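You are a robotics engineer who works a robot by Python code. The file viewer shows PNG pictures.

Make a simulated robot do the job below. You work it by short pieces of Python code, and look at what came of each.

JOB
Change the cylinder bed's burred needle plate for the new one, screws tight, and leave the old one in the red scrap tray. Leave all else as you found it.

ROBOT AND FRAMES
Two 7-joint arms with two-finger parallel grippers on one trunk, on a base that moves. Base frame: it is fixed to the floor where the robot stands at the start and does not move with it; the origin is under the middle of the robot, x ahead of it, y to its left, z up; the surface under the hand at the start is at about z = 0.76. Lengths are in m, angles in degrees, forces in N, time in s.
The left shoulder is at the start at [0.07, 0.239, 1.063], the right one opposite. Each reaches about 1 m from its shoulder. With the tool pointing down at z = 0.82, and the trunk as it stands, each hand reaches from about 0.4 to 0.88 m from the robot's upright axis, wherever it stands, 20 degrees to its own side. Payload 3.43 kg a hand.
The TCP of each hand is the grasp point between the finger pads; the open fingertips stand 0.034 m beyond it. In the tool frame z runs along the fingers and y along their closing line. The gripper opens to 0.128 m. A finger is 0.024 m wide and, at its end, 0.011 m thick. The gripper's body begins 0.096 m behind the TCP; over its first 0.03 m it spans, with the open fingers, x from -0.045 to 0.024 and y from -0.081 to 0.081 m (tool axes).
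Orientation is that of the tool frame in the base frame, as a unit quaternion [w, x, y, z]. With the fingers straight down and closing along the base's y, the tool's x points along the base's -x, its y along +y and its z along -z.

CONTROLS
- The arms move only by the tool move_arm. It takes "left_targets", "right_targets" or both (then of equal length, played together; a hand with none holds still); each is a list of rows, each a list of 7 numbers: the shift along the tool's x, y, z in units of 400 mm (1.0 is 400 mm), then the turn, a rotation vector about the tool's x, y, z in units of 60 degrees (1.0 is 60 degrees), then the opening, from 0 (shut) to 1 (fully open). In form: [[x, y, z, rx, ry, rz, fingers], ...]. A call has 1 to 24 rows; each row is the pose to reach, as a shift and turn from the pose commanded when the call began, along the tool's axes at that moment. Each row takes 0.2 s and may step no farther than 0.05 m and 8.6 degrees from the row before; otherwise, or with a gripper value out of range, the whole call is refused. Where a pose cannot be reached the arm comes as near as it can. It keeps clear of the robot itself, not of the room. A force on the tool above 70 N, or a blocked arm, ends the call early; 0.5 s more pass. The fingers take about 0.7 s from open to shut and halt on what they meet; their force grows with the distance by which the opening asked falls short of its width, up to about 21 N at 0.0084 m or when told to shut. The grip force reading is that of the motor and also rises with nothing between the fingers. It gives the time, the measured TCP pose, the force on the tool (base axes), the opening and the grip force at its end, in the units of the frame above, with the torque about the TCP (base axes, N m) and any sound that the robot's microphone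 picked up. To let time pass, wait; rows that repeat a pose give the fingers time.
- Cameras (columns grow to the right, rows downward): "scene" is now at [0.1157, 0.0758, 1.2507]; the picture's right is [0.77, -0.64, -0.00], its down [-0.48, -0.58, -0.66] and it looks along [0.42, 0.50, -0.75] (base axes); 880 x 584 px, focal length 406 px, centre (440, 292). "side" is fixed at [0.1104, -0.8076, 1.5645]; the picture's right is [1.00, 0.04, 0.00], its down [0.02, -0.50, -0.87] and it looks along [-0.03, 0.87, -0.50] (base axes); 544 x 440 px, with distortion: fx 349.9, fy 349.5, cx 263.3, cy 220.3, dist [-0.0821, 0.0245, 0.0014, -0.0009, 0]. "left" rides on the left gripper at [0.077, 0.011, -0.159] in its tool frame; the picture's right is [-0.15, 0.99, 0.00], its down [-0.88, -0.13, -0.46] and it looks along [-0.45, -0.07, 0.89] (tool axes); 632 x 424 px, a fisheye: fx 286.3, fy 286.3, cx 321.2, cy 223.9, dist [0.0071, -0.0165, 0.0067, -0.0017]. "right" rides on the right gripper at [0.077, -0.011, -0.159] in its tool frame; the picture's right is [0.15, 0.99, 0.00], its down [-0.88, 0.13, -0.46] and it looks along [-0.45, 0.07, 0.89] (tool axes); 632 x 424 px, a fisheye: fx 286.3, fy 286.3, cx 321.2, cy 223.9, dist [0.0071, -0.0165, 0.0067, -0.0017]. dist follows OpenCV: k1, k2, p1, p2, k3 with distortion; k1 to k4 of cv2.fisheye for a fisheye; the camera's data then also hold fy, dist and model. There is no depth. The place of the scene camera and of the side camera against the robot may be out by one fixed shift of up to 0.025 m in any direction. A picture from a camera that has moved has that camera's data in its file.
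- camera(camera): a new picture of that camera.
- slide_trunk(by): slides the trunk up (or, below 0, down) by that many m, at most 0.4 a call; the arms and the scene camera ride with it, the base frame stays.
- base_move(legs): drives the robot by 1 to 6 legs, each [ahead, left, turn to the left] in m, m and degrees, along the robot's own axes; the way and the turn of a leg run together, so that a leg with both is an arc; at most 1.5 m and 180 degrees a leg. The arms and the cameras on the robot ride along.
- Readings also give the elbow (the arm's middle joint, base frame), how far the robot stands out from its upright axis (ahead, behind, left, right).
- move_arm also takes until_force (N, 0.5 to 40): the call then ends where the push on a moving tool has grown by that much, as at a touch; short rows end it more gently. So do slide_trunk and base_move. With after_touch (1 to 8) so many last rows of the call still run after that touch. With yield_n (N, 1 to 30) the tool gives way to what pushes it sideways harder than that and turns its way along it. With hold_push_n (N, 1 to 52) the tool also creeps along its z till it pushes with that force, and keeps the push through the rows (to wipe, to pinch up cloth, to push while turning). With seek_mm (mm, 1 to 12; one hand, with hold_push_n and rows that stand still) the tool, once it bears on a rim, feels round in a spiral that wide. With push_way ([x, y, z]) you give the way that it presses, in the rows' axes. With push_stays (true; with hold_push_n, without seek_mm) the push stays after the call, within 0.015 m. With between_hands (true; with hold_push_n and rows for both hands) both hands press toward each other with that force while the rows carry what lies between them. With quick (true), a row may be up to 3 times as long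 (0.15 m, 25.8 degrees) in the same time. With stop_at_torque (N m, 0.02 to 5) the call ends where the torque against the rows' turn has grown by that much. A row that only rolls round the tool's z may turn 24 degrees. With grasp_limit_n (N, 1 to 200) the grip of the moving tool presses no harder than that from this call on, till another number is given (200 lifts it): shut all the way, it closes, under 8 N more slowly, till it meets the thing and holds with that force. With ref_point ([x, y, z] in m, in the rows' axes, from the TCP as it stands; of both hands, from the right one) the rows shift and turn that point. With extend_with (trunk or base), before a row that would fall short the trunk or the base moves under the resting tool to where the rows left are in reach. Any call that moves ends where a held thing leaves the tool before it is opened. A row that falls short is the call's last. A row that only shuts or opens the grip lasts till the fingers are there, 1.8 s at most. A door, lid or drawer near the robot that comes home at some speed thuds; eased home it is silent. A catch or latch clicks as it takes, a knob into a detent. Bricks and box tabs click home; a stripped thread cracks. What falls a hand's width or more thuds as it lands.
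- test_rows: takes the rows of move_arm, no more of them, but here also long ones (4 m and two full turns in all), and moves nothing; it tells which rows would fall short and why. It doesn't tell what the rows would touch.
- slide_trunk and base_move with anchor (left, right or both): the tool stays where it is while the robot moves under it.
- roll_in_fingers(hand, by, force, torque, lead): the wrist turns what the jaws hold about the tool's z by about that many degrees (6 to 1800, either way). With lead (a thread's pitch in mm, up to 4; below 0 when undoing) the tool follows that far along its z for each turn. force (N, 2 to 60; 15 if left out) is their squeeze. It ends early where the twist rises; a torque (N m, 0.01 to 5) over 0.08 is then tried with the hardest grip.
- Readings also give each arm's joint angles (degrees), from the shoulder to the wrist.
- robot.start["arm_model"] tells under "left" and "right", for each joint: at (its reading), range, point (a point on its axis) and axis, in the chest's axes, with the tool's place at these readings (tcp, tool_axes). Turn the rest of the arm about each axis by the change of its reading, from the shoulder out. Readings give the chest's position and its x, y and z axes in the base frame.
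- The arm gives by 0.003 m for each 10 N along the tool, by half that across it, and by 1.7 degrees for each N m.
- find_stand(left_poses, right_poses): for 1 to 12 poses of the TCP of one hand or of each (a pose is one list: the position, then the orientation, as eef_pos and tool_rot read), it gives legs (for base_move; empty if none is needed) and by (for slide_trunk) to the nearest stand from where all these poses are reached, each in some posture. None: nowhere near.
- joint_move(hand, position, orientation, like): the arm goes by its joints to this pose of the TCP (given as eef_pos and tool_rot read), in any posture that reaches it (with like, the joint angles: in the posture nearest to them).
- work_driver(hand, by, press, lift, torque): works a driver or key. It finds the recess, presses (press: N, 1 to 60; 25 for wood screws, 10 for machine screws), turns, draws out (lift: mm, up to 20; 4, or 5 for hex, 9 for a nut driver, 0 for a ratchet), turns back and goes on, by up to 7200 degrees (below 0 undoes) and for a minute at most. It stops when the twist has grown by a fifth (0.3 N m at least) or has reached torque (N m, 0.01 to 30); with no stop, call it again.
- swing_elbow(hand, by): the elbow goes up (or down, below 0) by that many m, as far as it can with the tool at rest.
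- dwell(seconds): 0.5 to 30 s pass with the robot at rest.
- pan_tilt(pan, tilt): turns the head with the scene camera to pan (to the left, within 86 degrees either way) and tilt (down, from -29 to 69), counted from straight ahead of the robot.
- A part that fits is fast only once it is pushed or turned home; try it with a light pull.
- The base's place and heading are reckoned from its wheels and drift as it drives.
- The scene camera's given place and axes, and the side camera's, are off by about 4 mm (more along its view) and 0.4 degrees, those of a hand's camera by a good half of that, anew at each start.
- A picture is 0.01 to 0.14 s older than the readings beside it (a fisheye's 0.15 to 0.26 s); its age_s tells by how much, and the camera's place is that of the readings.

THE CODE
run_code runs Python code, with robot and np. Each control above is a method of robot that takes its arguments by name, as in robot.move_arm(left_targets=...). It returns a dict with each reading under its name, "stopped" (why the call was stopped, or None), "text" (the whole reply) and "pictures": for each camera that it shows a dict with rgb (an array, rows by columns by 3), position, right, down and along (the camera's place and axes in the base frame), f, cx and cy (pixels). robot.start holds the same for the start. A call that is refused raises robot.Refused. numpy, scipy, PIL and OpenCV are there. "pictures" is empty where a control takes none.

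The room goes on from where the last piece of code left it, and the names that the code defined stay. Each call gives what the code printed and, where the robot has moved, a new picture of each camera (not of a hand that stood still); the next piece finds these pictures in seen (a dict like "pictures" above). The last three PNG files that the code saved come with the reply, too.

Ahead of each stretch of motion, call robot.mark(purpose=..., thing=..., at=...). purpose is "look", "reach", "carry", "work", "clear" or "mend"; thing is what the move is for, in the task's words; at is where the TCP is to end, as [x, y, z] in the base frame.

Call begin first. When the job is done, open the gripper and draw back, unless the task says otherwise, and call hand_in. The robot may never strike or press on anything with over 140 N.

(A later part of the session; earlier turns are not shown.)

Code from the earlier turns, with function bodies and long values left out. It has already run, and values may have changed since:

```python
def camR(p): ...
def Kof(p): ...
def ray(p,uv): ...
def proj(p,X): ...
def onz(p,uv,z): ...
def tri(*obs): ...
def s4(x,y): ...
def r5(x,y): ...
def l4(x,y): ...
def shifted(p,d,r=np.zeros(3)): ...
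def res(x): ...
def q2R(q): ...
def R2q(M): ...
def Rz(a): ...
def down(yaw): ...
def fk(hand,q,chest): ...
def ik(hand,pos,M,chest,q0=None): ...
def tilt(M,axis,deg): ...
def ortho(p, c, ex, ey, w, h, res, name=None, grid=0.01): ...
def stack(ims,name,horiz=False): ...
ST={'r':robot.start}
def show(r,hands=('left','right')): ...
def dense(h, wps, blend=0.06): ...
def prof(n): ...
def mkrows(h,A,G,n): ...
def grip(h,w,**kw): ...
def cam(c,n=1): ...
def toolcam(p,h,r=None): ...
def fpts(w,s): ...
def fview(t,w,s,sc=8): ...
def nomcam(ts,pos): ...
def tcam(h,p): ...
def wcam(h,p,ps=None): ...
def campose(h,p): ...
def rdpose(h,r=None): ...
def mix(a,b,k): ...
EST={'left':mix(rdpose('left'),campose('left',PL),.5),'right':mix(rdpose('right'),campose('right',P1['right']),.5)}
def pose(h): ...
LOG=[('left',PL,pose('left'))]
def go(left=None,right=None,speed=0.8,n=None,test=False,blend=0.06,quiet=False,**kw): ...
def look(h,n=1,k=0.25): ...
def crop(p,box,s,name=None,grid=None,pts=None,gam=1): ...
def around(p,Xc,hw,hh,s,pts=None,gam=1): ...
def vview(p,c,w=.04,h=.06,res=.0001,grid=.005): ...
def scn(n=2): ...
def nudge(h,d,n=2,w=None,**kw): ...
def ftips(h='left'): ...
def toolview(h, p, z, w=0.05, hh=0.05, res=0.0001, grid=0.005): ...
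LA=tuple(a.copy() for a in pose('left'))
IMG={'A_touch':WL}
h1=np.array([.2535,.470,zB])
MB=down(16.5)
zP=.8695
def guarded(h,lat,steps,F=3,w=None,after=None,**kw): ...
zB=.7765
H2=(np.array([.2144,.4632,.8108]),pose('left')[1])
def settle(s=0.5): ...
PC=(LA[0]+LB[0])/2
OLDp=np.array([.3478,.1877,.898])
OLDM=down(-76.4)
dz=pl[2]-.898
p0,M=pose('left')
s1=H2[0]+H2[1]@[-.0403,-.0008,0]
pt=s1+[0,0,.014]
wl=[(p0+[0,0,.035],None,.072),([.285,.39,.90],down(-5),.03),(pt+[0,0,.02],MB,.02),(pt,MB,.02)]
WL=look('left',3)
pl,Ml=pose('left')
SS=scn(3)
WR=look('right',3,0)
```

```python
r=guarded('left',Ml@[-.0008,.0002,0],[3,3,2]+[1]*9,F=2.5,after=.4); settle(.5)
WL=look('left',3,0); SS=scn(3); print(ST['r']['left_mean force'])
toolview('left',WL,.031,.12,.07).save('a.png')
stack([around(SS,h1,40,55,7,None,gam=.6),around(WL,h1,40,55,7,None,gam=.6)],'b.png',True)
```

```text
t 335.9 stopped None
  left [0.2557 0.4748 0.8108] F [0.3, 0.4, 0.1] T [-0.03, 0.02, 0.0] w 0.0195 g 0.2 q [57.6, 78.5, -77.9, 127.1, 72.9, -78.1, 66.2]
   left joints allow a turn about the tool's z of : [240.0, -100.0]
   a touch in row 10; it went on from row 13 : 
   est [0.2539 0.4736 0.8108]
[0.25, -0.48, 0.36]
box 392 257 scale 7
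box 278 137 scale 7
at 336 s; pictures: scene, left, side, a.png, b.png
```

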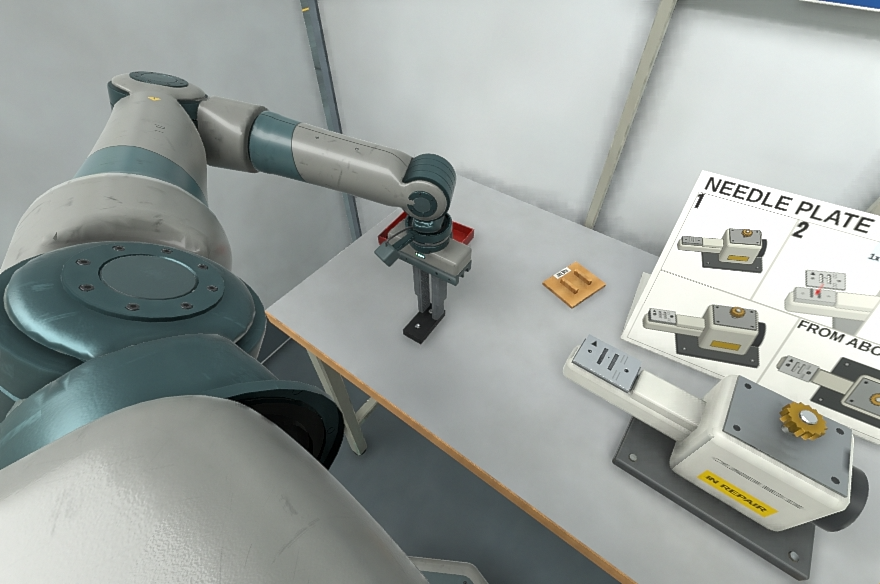

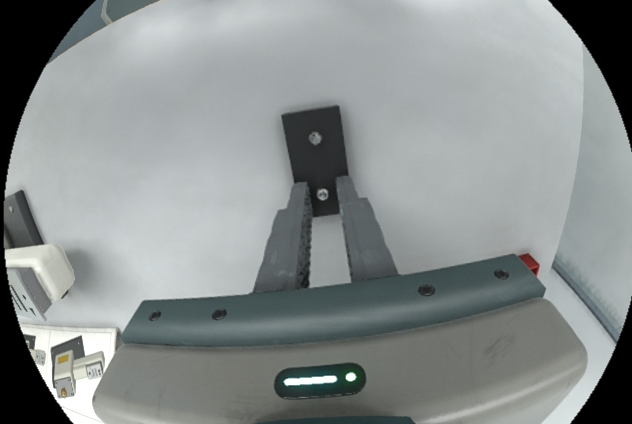

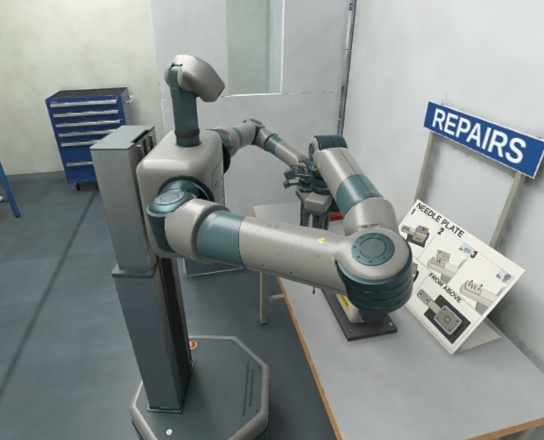

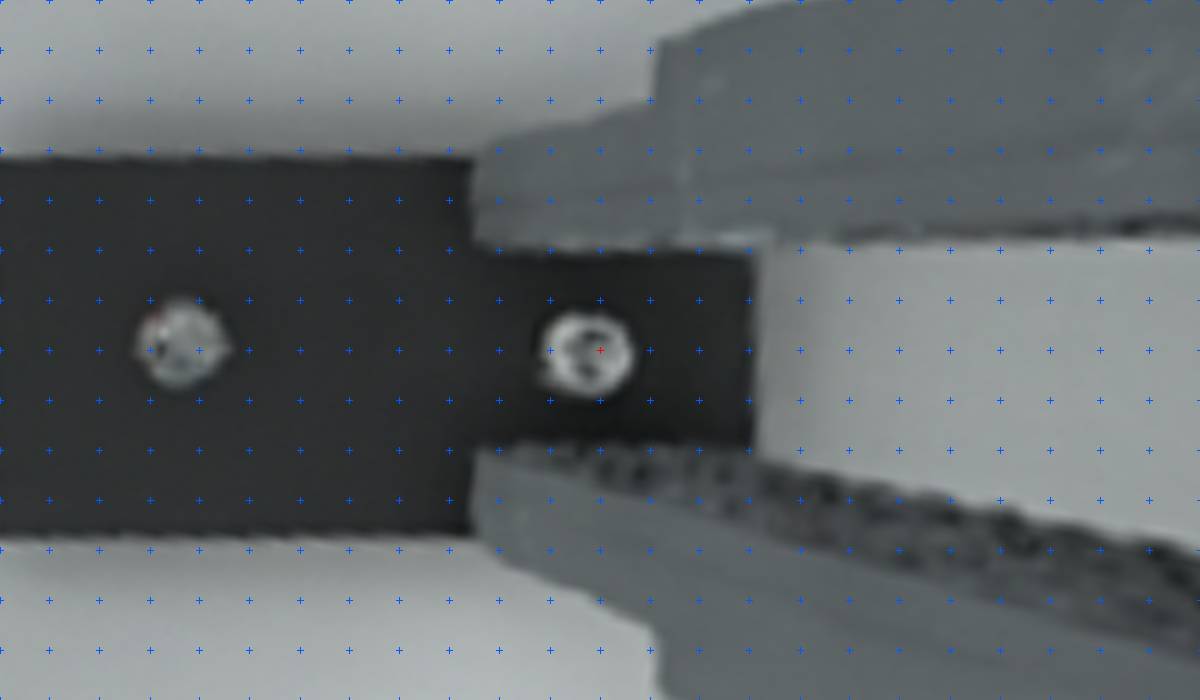

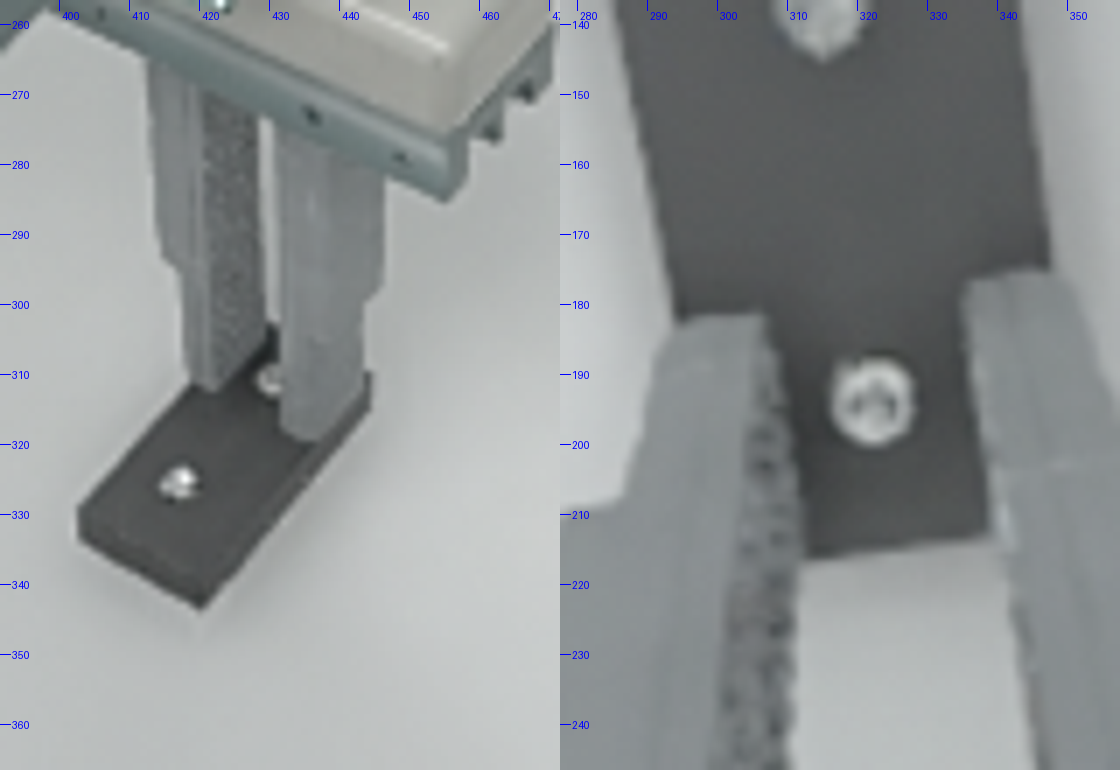

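```python
r=nudge('left',Ml@[.001,-.0005,0],n=1)
r=grip('left',0)
WL=look('left',3,0); a=toolview('left',WL,.031,.06,.04,.00005)
if r['left_width']>.007:
    robot.mark(purpose='carry',thing='needle plate screw',at=(LA[0]+[0,0,.005]).tolist())
    r=go(left=[(pose('left')[0]+[0,0,.025],None,0)],n=4)
    WL=look('left',3,0); b=toolview('left',WL,.031,.06,.04,.00005)
    stack([a,b],'a.png')
    SS=scn(3);WR=look('right',3,0); tp=pose('left')[0]-[0,0,.036]
    stack([around(p,tp,25,30,8,None,gam=.6) for p in(WL,SS,WR)],'b.png',True)
```

```text
t 336.8 stopped None
  left [0.2527 0.474  0.8103] F [0.5, -0.4, 0.3] T [0.02, -0.01, 0.01] w 0.0195 g 0.0 q [57.5, 78.6, -77.9, 127.3, 72.8, -78.0, 66.3]
   left joints allow a turn about the tool's z of : [240.0, -100.0]
   err mm [-0.4  1.2 -0.5] deg [-0.14  0.02 -0.02]
t 337.3 stopped None
  left [0.2534 0.4731 0.8111] F [-0.4, -0.2, -0.1] T [-0.02, 0.0, 0.0] w 0.0077 g 21.1 q [57.5, 78.6, -77.9, 127.6, 72.4, -78.2, 66.8]
   left_mean force : [-0.34, -0.34, 0.16]
   right_mean force : [0.05, -0.11, -0.46]
   left joints allow a turn about the tool's z of : [240.0, -100.0]
t 338.6 stopped None
  left [0.2533 0.4729 0.8379] F [0.4, -0.6, -0.5] T [0.04, 0.02, 0.0] w 0.0077 g 21.1 q [59.5, 79.5, -75.9, 129.0, 75.4, -81.0, 66.6]
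   left joints allow a turn about the tool's z of : [240.0, -100.0]
   err mm [0.2 0.1 2.1] deg [ 0.01 -0.19  0.09]
box 298 163 scale 8
box 406 273 scale 8
box 563 65 scale 8
at 339 s; pictures: scene, left, side, a.png, b.png
```

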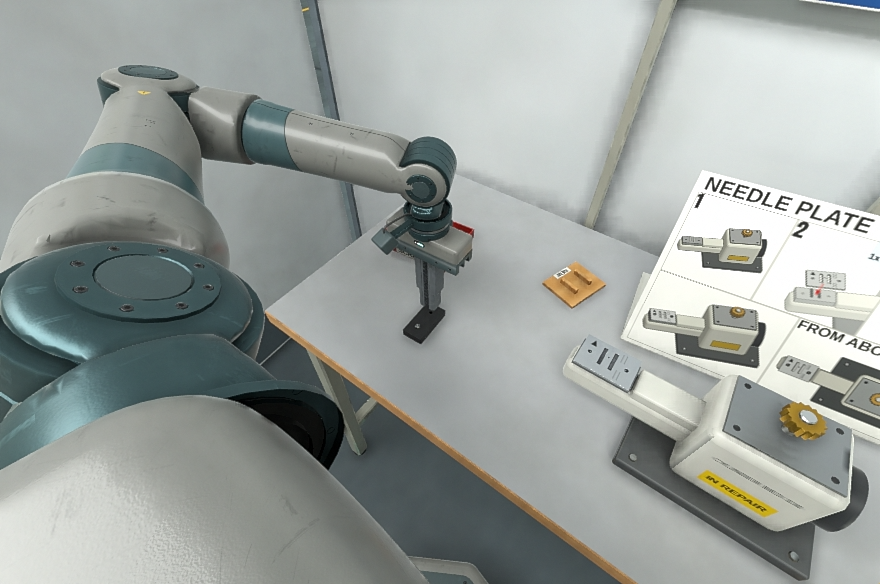

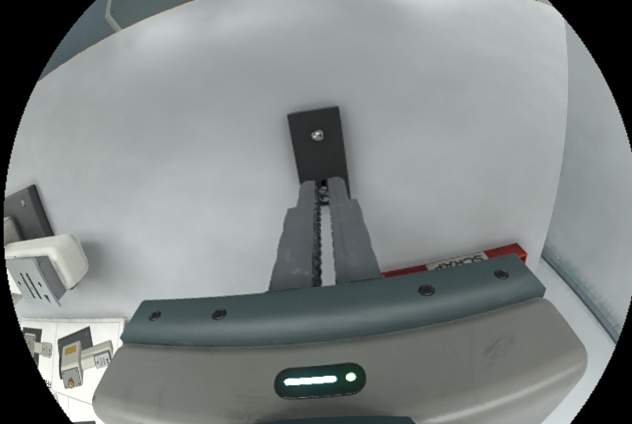

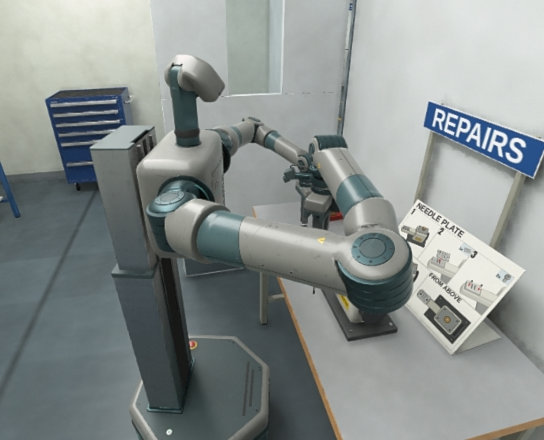

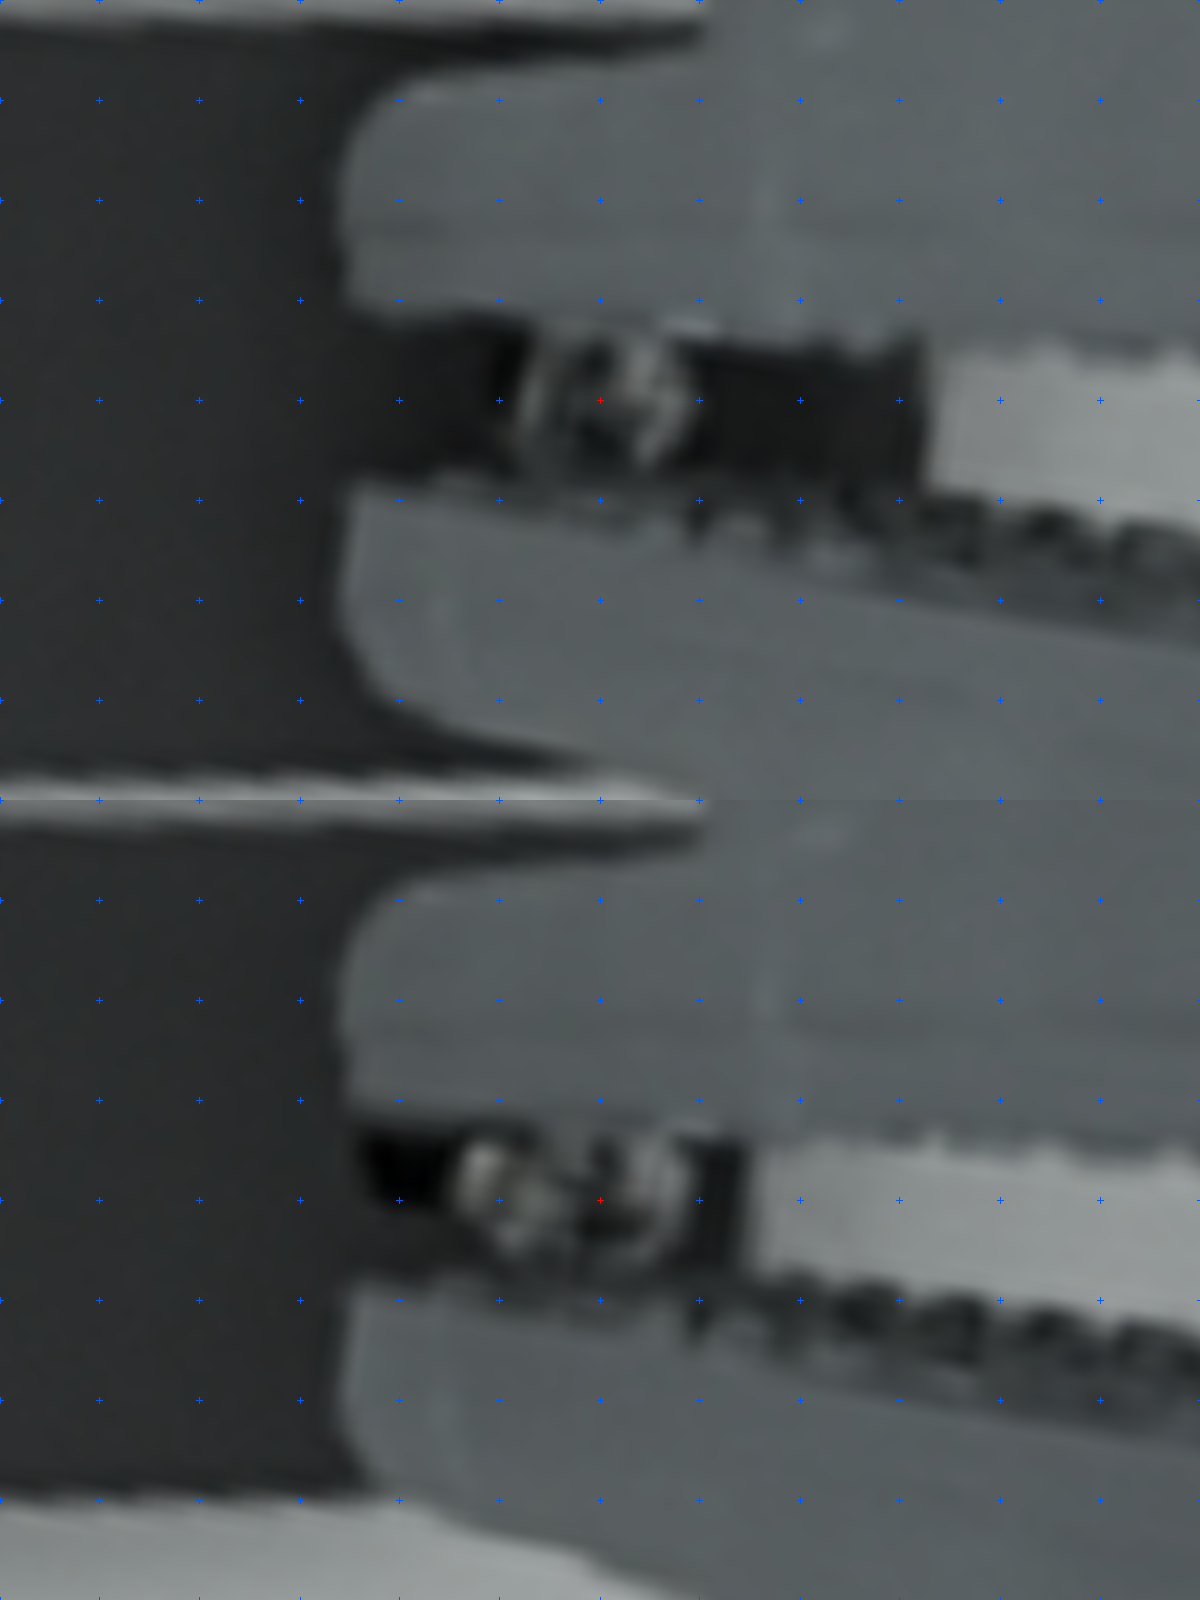

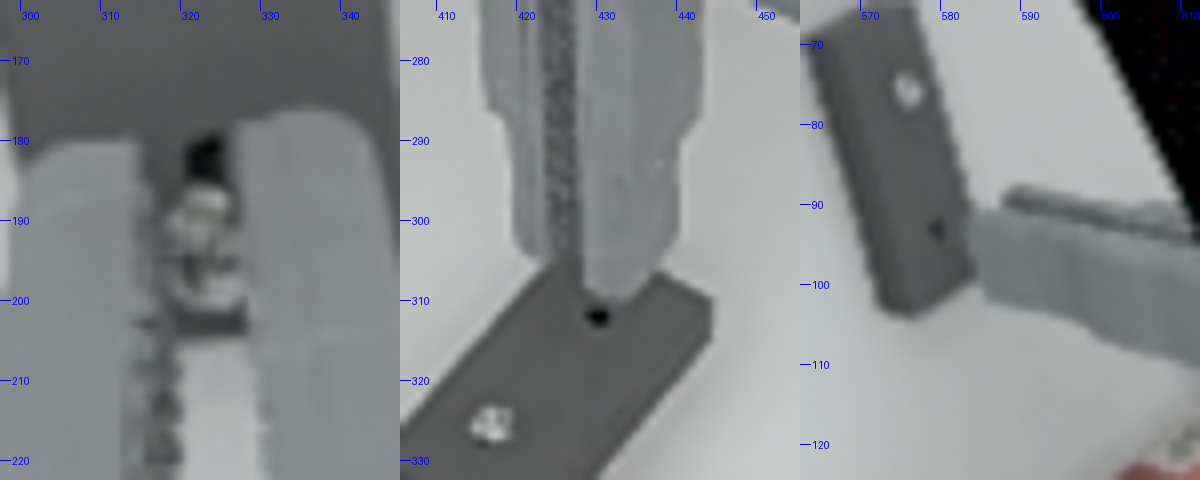

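```python
p0,M=pose('left'); MS=down(13.6)
hA=np.array([.3413,.2122,zP]); hB=hA-.054*(Rz(13.6)@[0,1,0]); print(hB)
pt=hA+[0,0,.043+.007]
wl=[([.285,.37,.925],MS,0),(pt+[0,0,.018],MS,0),(pt,MS,0)]
r=go(left=wl,blend=.04,speed=.65); settle(1.0)
WL=look('left',4); pl,Ml=pose('left'); print(pl,Ml[:,2],rdpose('left')[0],campose('left',LOG[-1][1])[0])
toolview('left',WL,pl[2]-zP,.10,.14).save('a.png')
toolview('left',WL,pl[2]-zP,.04,.03,.00004).save('b.png')
SS=scn(3);WR=look('right',3,0)
stack([vview(p,hA+[0,0,.01],.04,.05) for p in(WL,SS,WR)],'c.png',True)
```

```text
[0.354  0.1597 0.8695]
t 342.5 stopped None
  left [0.3401 0.2132 0.92  ] F [0.3, -0.2, -0.1] T [-0.01, 0.01, -0.01] w 0.0077 g 21.8 q [77.5, 39.8, -78.3, 123.1, 83.4, -98.1, 95.5]
   left joints allow a turn about the tool's z of : [260.0, -80.0]
   err mm [-1.2  1.   0.5] deg [-0.09 -0.24  0.07]
[0.3409 0.2131 0.9202] [ 0.0015 -0.0001 -1.    ] [0.3402 0.2132 0.92  ] [0.3407 0.2149 0.9219]
right = [ 0.0954 -0.9954  0.    ] elev 69.2
right = [ 0.2852 -0.9585  0.    ] elev 51.7
right = [ 0.8483 -0.5295  0.    ] elev 47.2
at 344 s; pictures: scene, left, side, a.png, b.png, c.png
```

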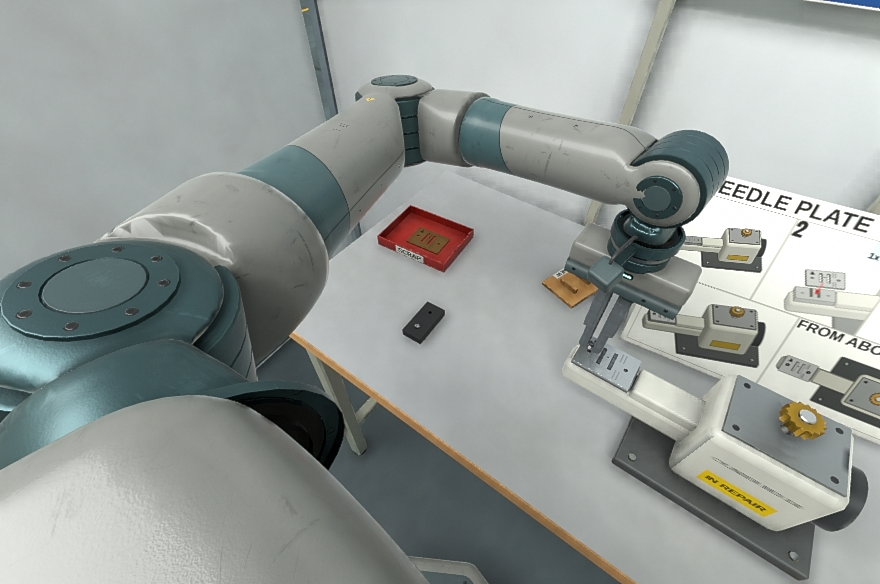

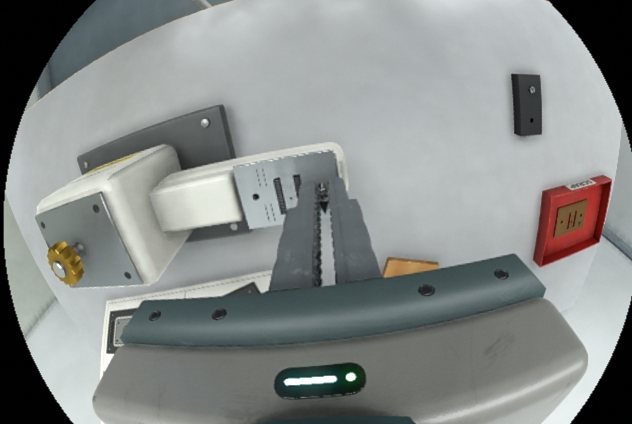

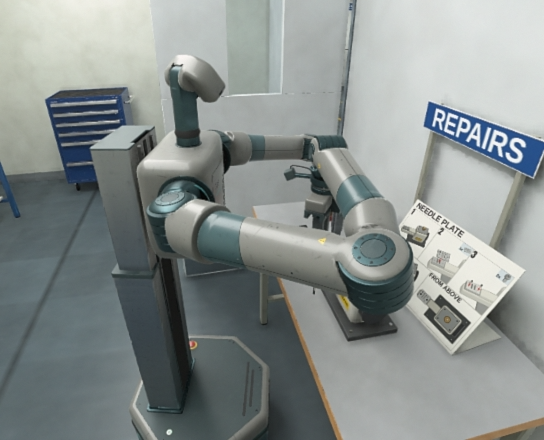

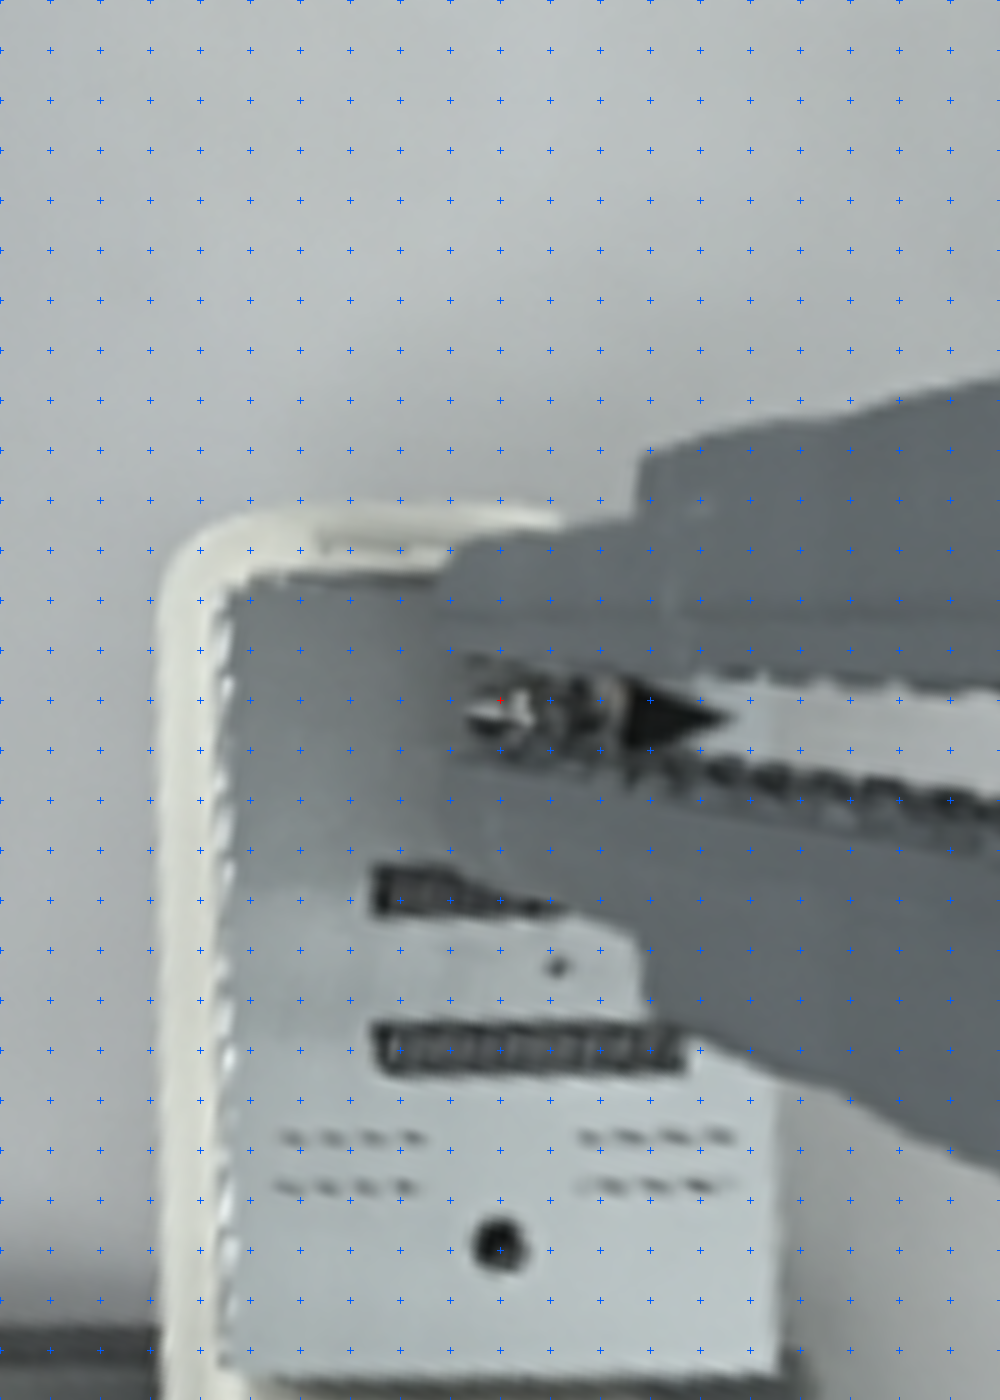

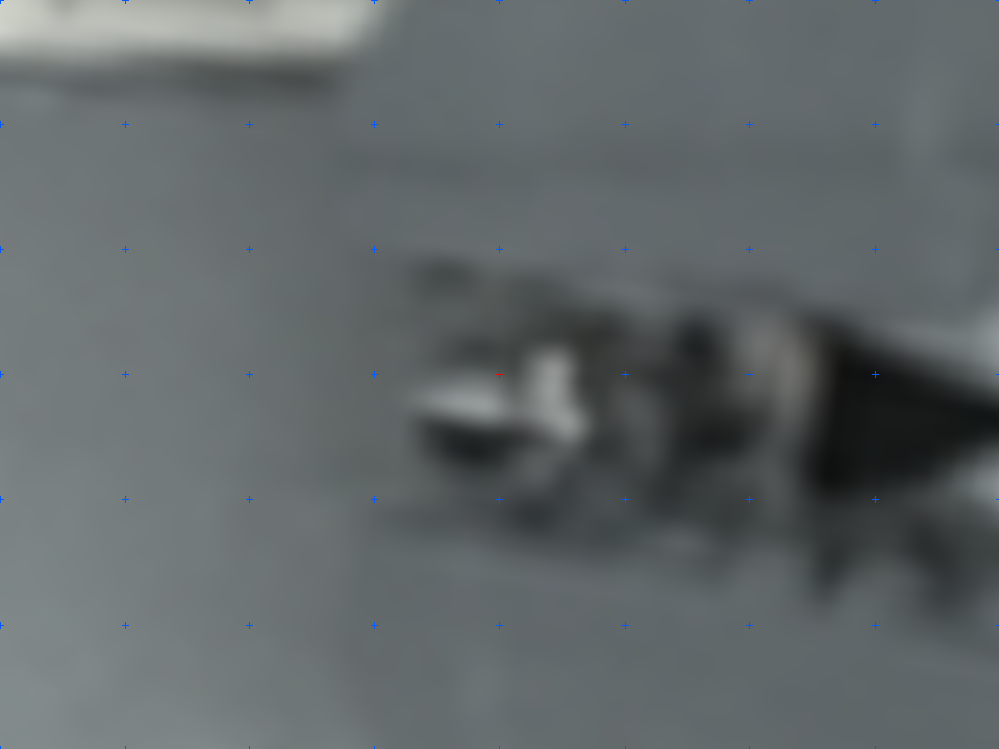

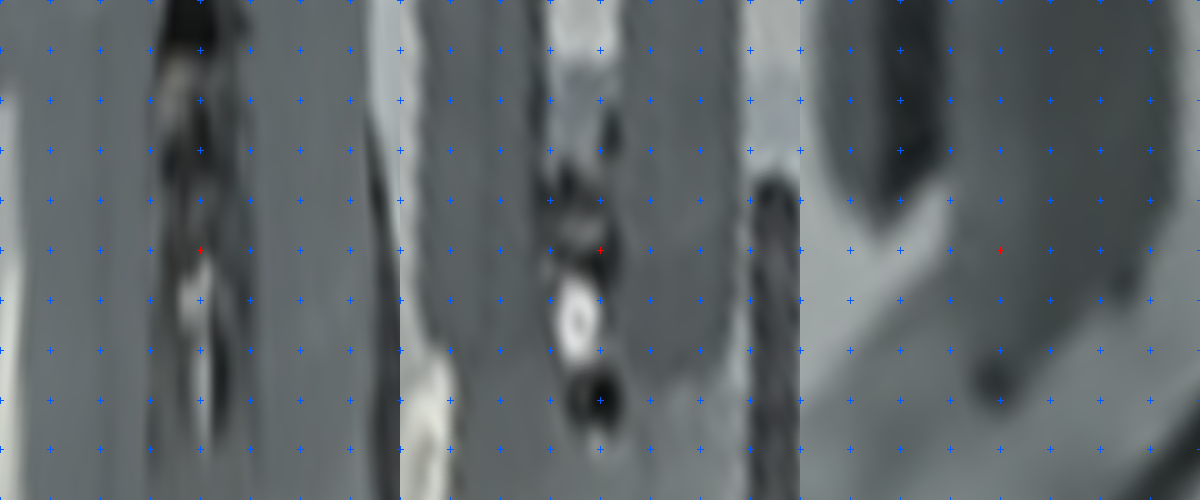

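```python
r=guarded('left',Ml@[-.0003,-.0009,0],[1.5,1.5,1,1]+[1]*12,F=2.5); settle(.5); print(ST['r']['left_mean force'])
WL=look('left',4,0); pl,Ml=pose('left'); print(pl,rdpose('left')[0],campose('left',LOG[-1][1])[0])
toolview('left',WL,.039,.10,.14).save('a.png')
toolview('left',WL,.031,.06,.04,.00005).save('b.png')
SS=scn(3);WR=look('right',3,0)
stack([vview(p,hA+[0,0,.01],.04,.05) for p in(WL,SS,WR)],'c.png',True)
```

```text
t 346.3 stopped stopped in row 12 (left hand): the force on the tool changed by as much as was asked; the commanded pose now lies on the row's line, as far along as the tool got
  left [0.3411 0.2109 0.9087] F [1.7, -0.1, -0.1] T [-0.01, -0.04, -0.01] w 0.0074 g 20.9 q [76.4, 39.6, -78.9, 122.9, 81.9, -97.5, 95.5]
   left joints allow a turn about the tool's z of : [260.0, -80.0]
   stopped in row 12 (left hand) : the force on the tool changed by as much as was asked; the commanded pose now lies on the row's line, as far along as the tool got
   est [0.3414 0.2123 0.9087]
[1.67, -0.31, -0.28]
[0.3414 0.2123 0.9087] [0.3411 0.2109 0.9087] [0.3407 0.2121 0.9091]
right = [ 0.1066 -0.9943  0.    ] elev 68.1
right = [ 0.2854 -0.9584  0.    ] elev 51.7
right = [ 0.8483 -0.5295  0.    ] elev 47.2
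at 347 s; pictures: scene, left, side, a.png, b.png, c.png
```

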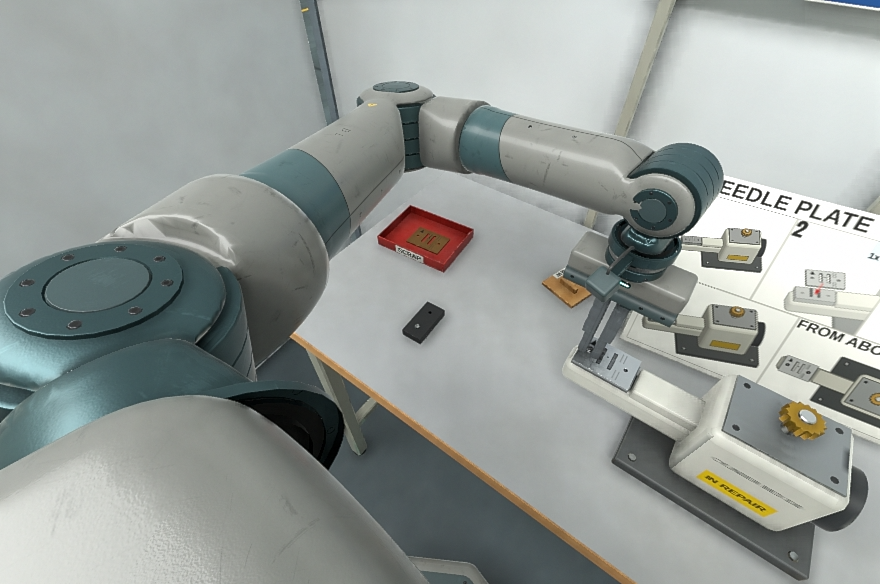

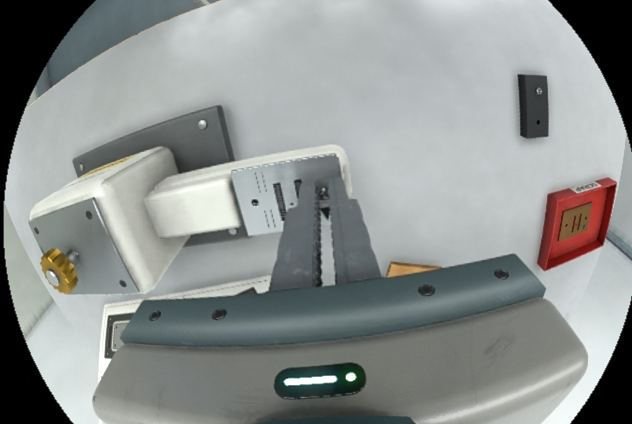

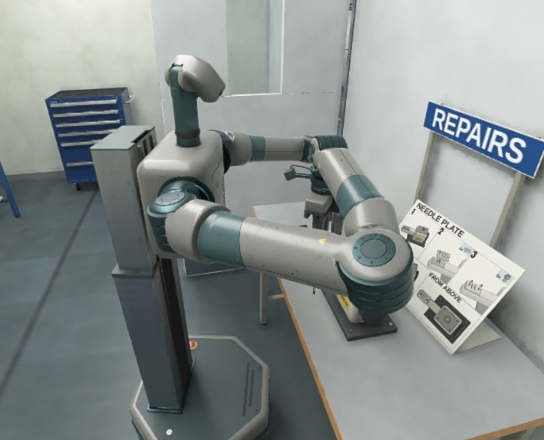

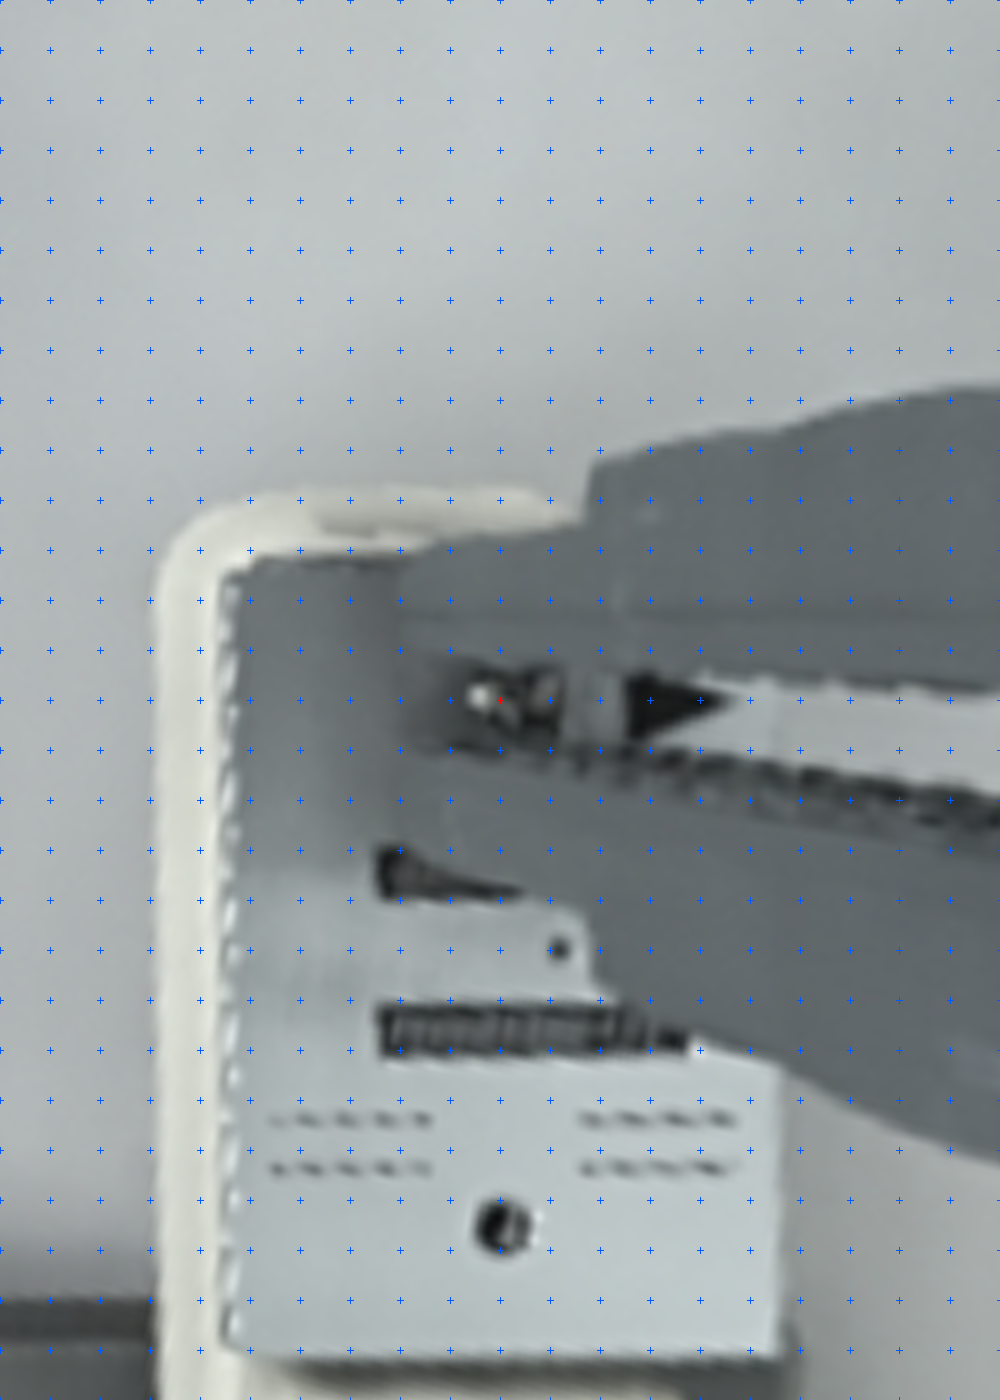

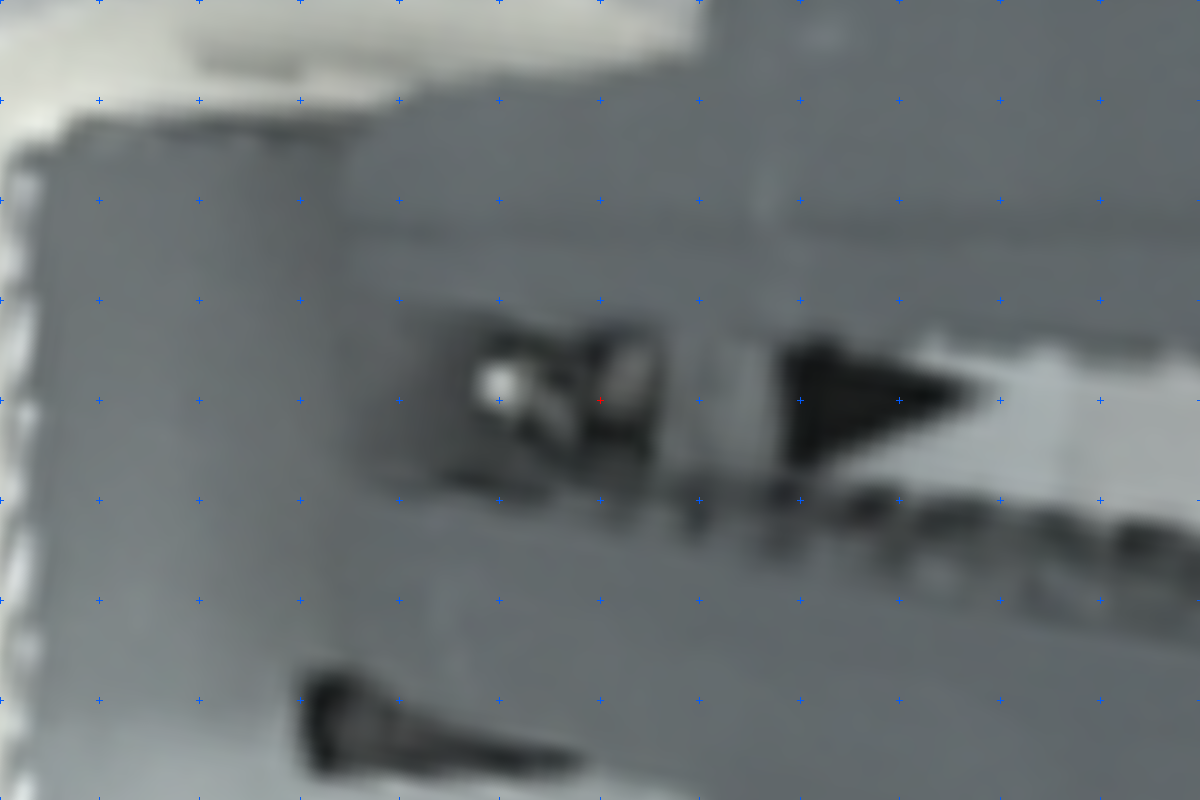

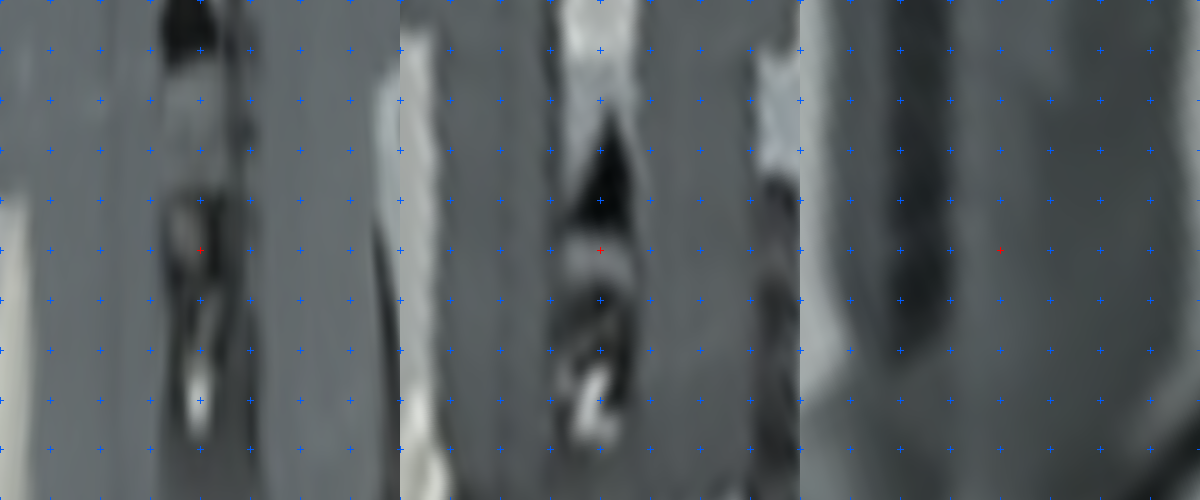

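```python
def enh(p,lo,hi):
    q=dict(p); q['rgb']=np.clip((p['rgb'].astype(float)-lo)/(hi-lo)*255,0,255).astype(np.uint8); return q
prev=[l for l in LOG if l[0]=='left'][-2][1]
WL=look('left',8,0)
stack([toolview('left',enh(p,30,140),.031,.04,.02,.00004) for p in(prev,WL)],'a.png')
SS=scn(8); around(enh(SS,20,180),hA,22,25,18).save('b.png')
```

```text
box 568 324 scale 18
at 347 s; pictures: a.png, b.png
```

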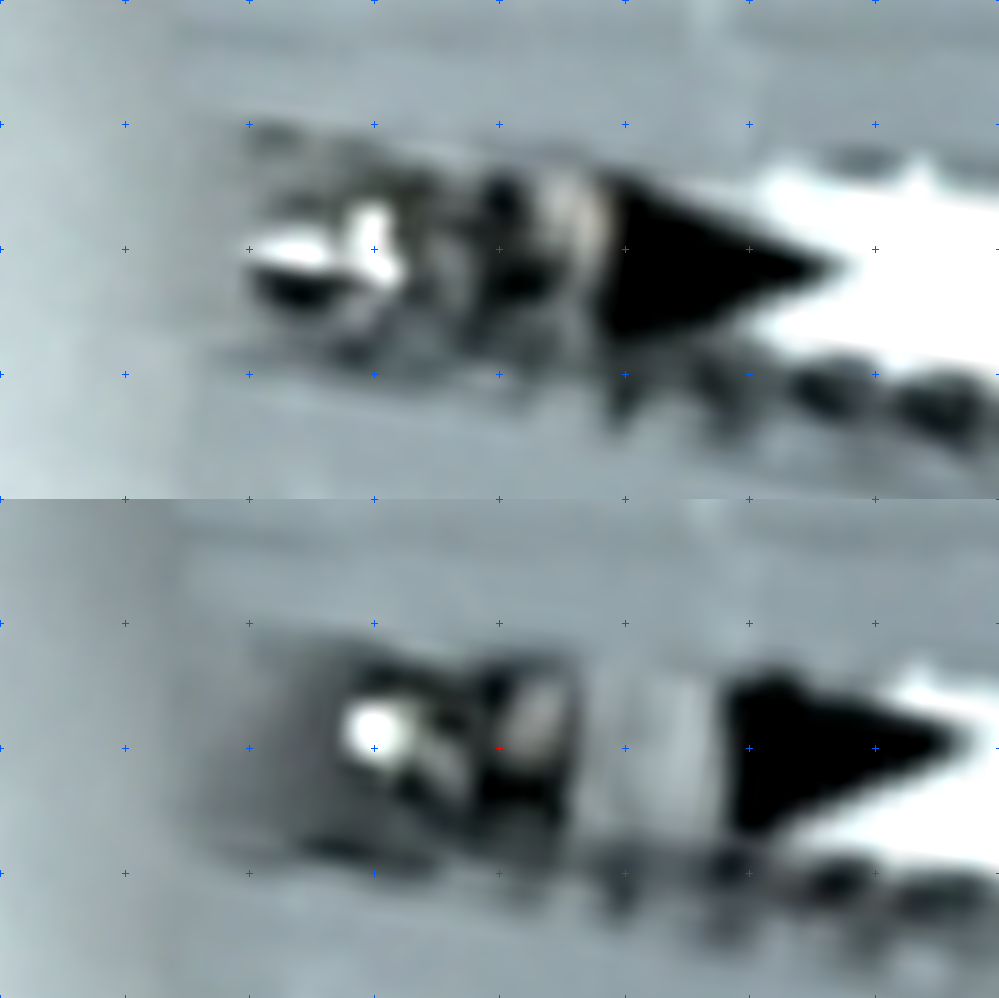

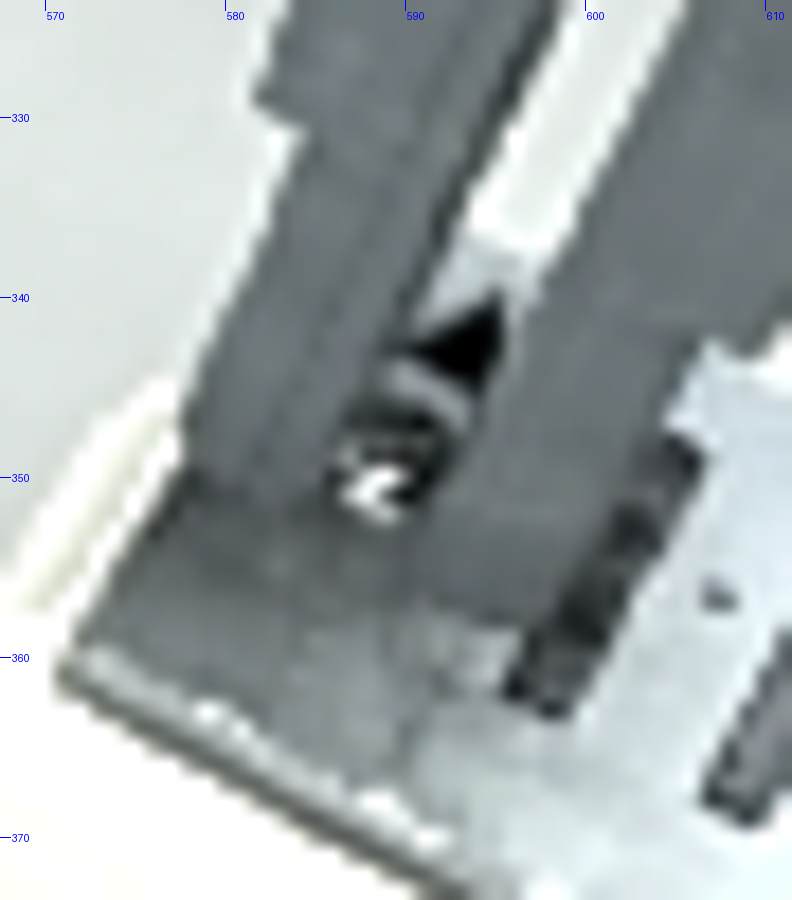

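```python
robot.mark(purpose='work',thing='needle plate screw',at=LA[0].tolist())
pl,Ml=pose('left')
rows=[[0,.0004/.4,.0007/.4,0,0,0,0]]+[[0,.0004/.4,(.0007+.0008*a/360)/.4,0,0,a/60,0] for a in(8,22,38,55,72,89,105,119,130,135)]
r=robot.move_arm(left_targets=rows,stop_at_torque=0.12); show(r,('left',)); settle(.5); print(ST['r']['left_mean force'],ST['r']['left_wrist_torque'])
EST['left']=rdpose('left'); WL=look('left',6,.5); print(pose('left'))
toolview('left',WL,.038,.14,.12,.000125).save('a.png')
toolview('left',enh(WL,20,170),.031,.04,.02,.00004).save('b.png')
SS=scn(4);WR=look('right',6,0)
stack([around(p,hA,25,25,12) for p in(SS,WR)],'c.png',True)
```

```text
t 349.5 stopped None
  left [0.3416 0.2113 0.9083] F [5.0, -0.2, -0.6] T [0.01, -0.13, 0.01] w 0.0074 g 20.8 q [81.1, 40.2, -84.9, 123.1, 83.2, -93.0, -39.1]
   left joints allow a turn about the tool's z of : [130.0, -210.0]
[4.97, -0.5, -0.69] [-0.02, -0.13, -0.03]
(array([0.3409, 0.2113, 0.9088]), array([[ 0.5242,  0.8516,  0.0084],
       [ 0.8516, -0.5242, -0.0013],
       [ 0.0033,  0.0078, -1.    ]]))
box 565 324 scale 12
box 499 142 scale 12
at 350 s; pictures: scene, left, side, a.png, b.png, c.png
```

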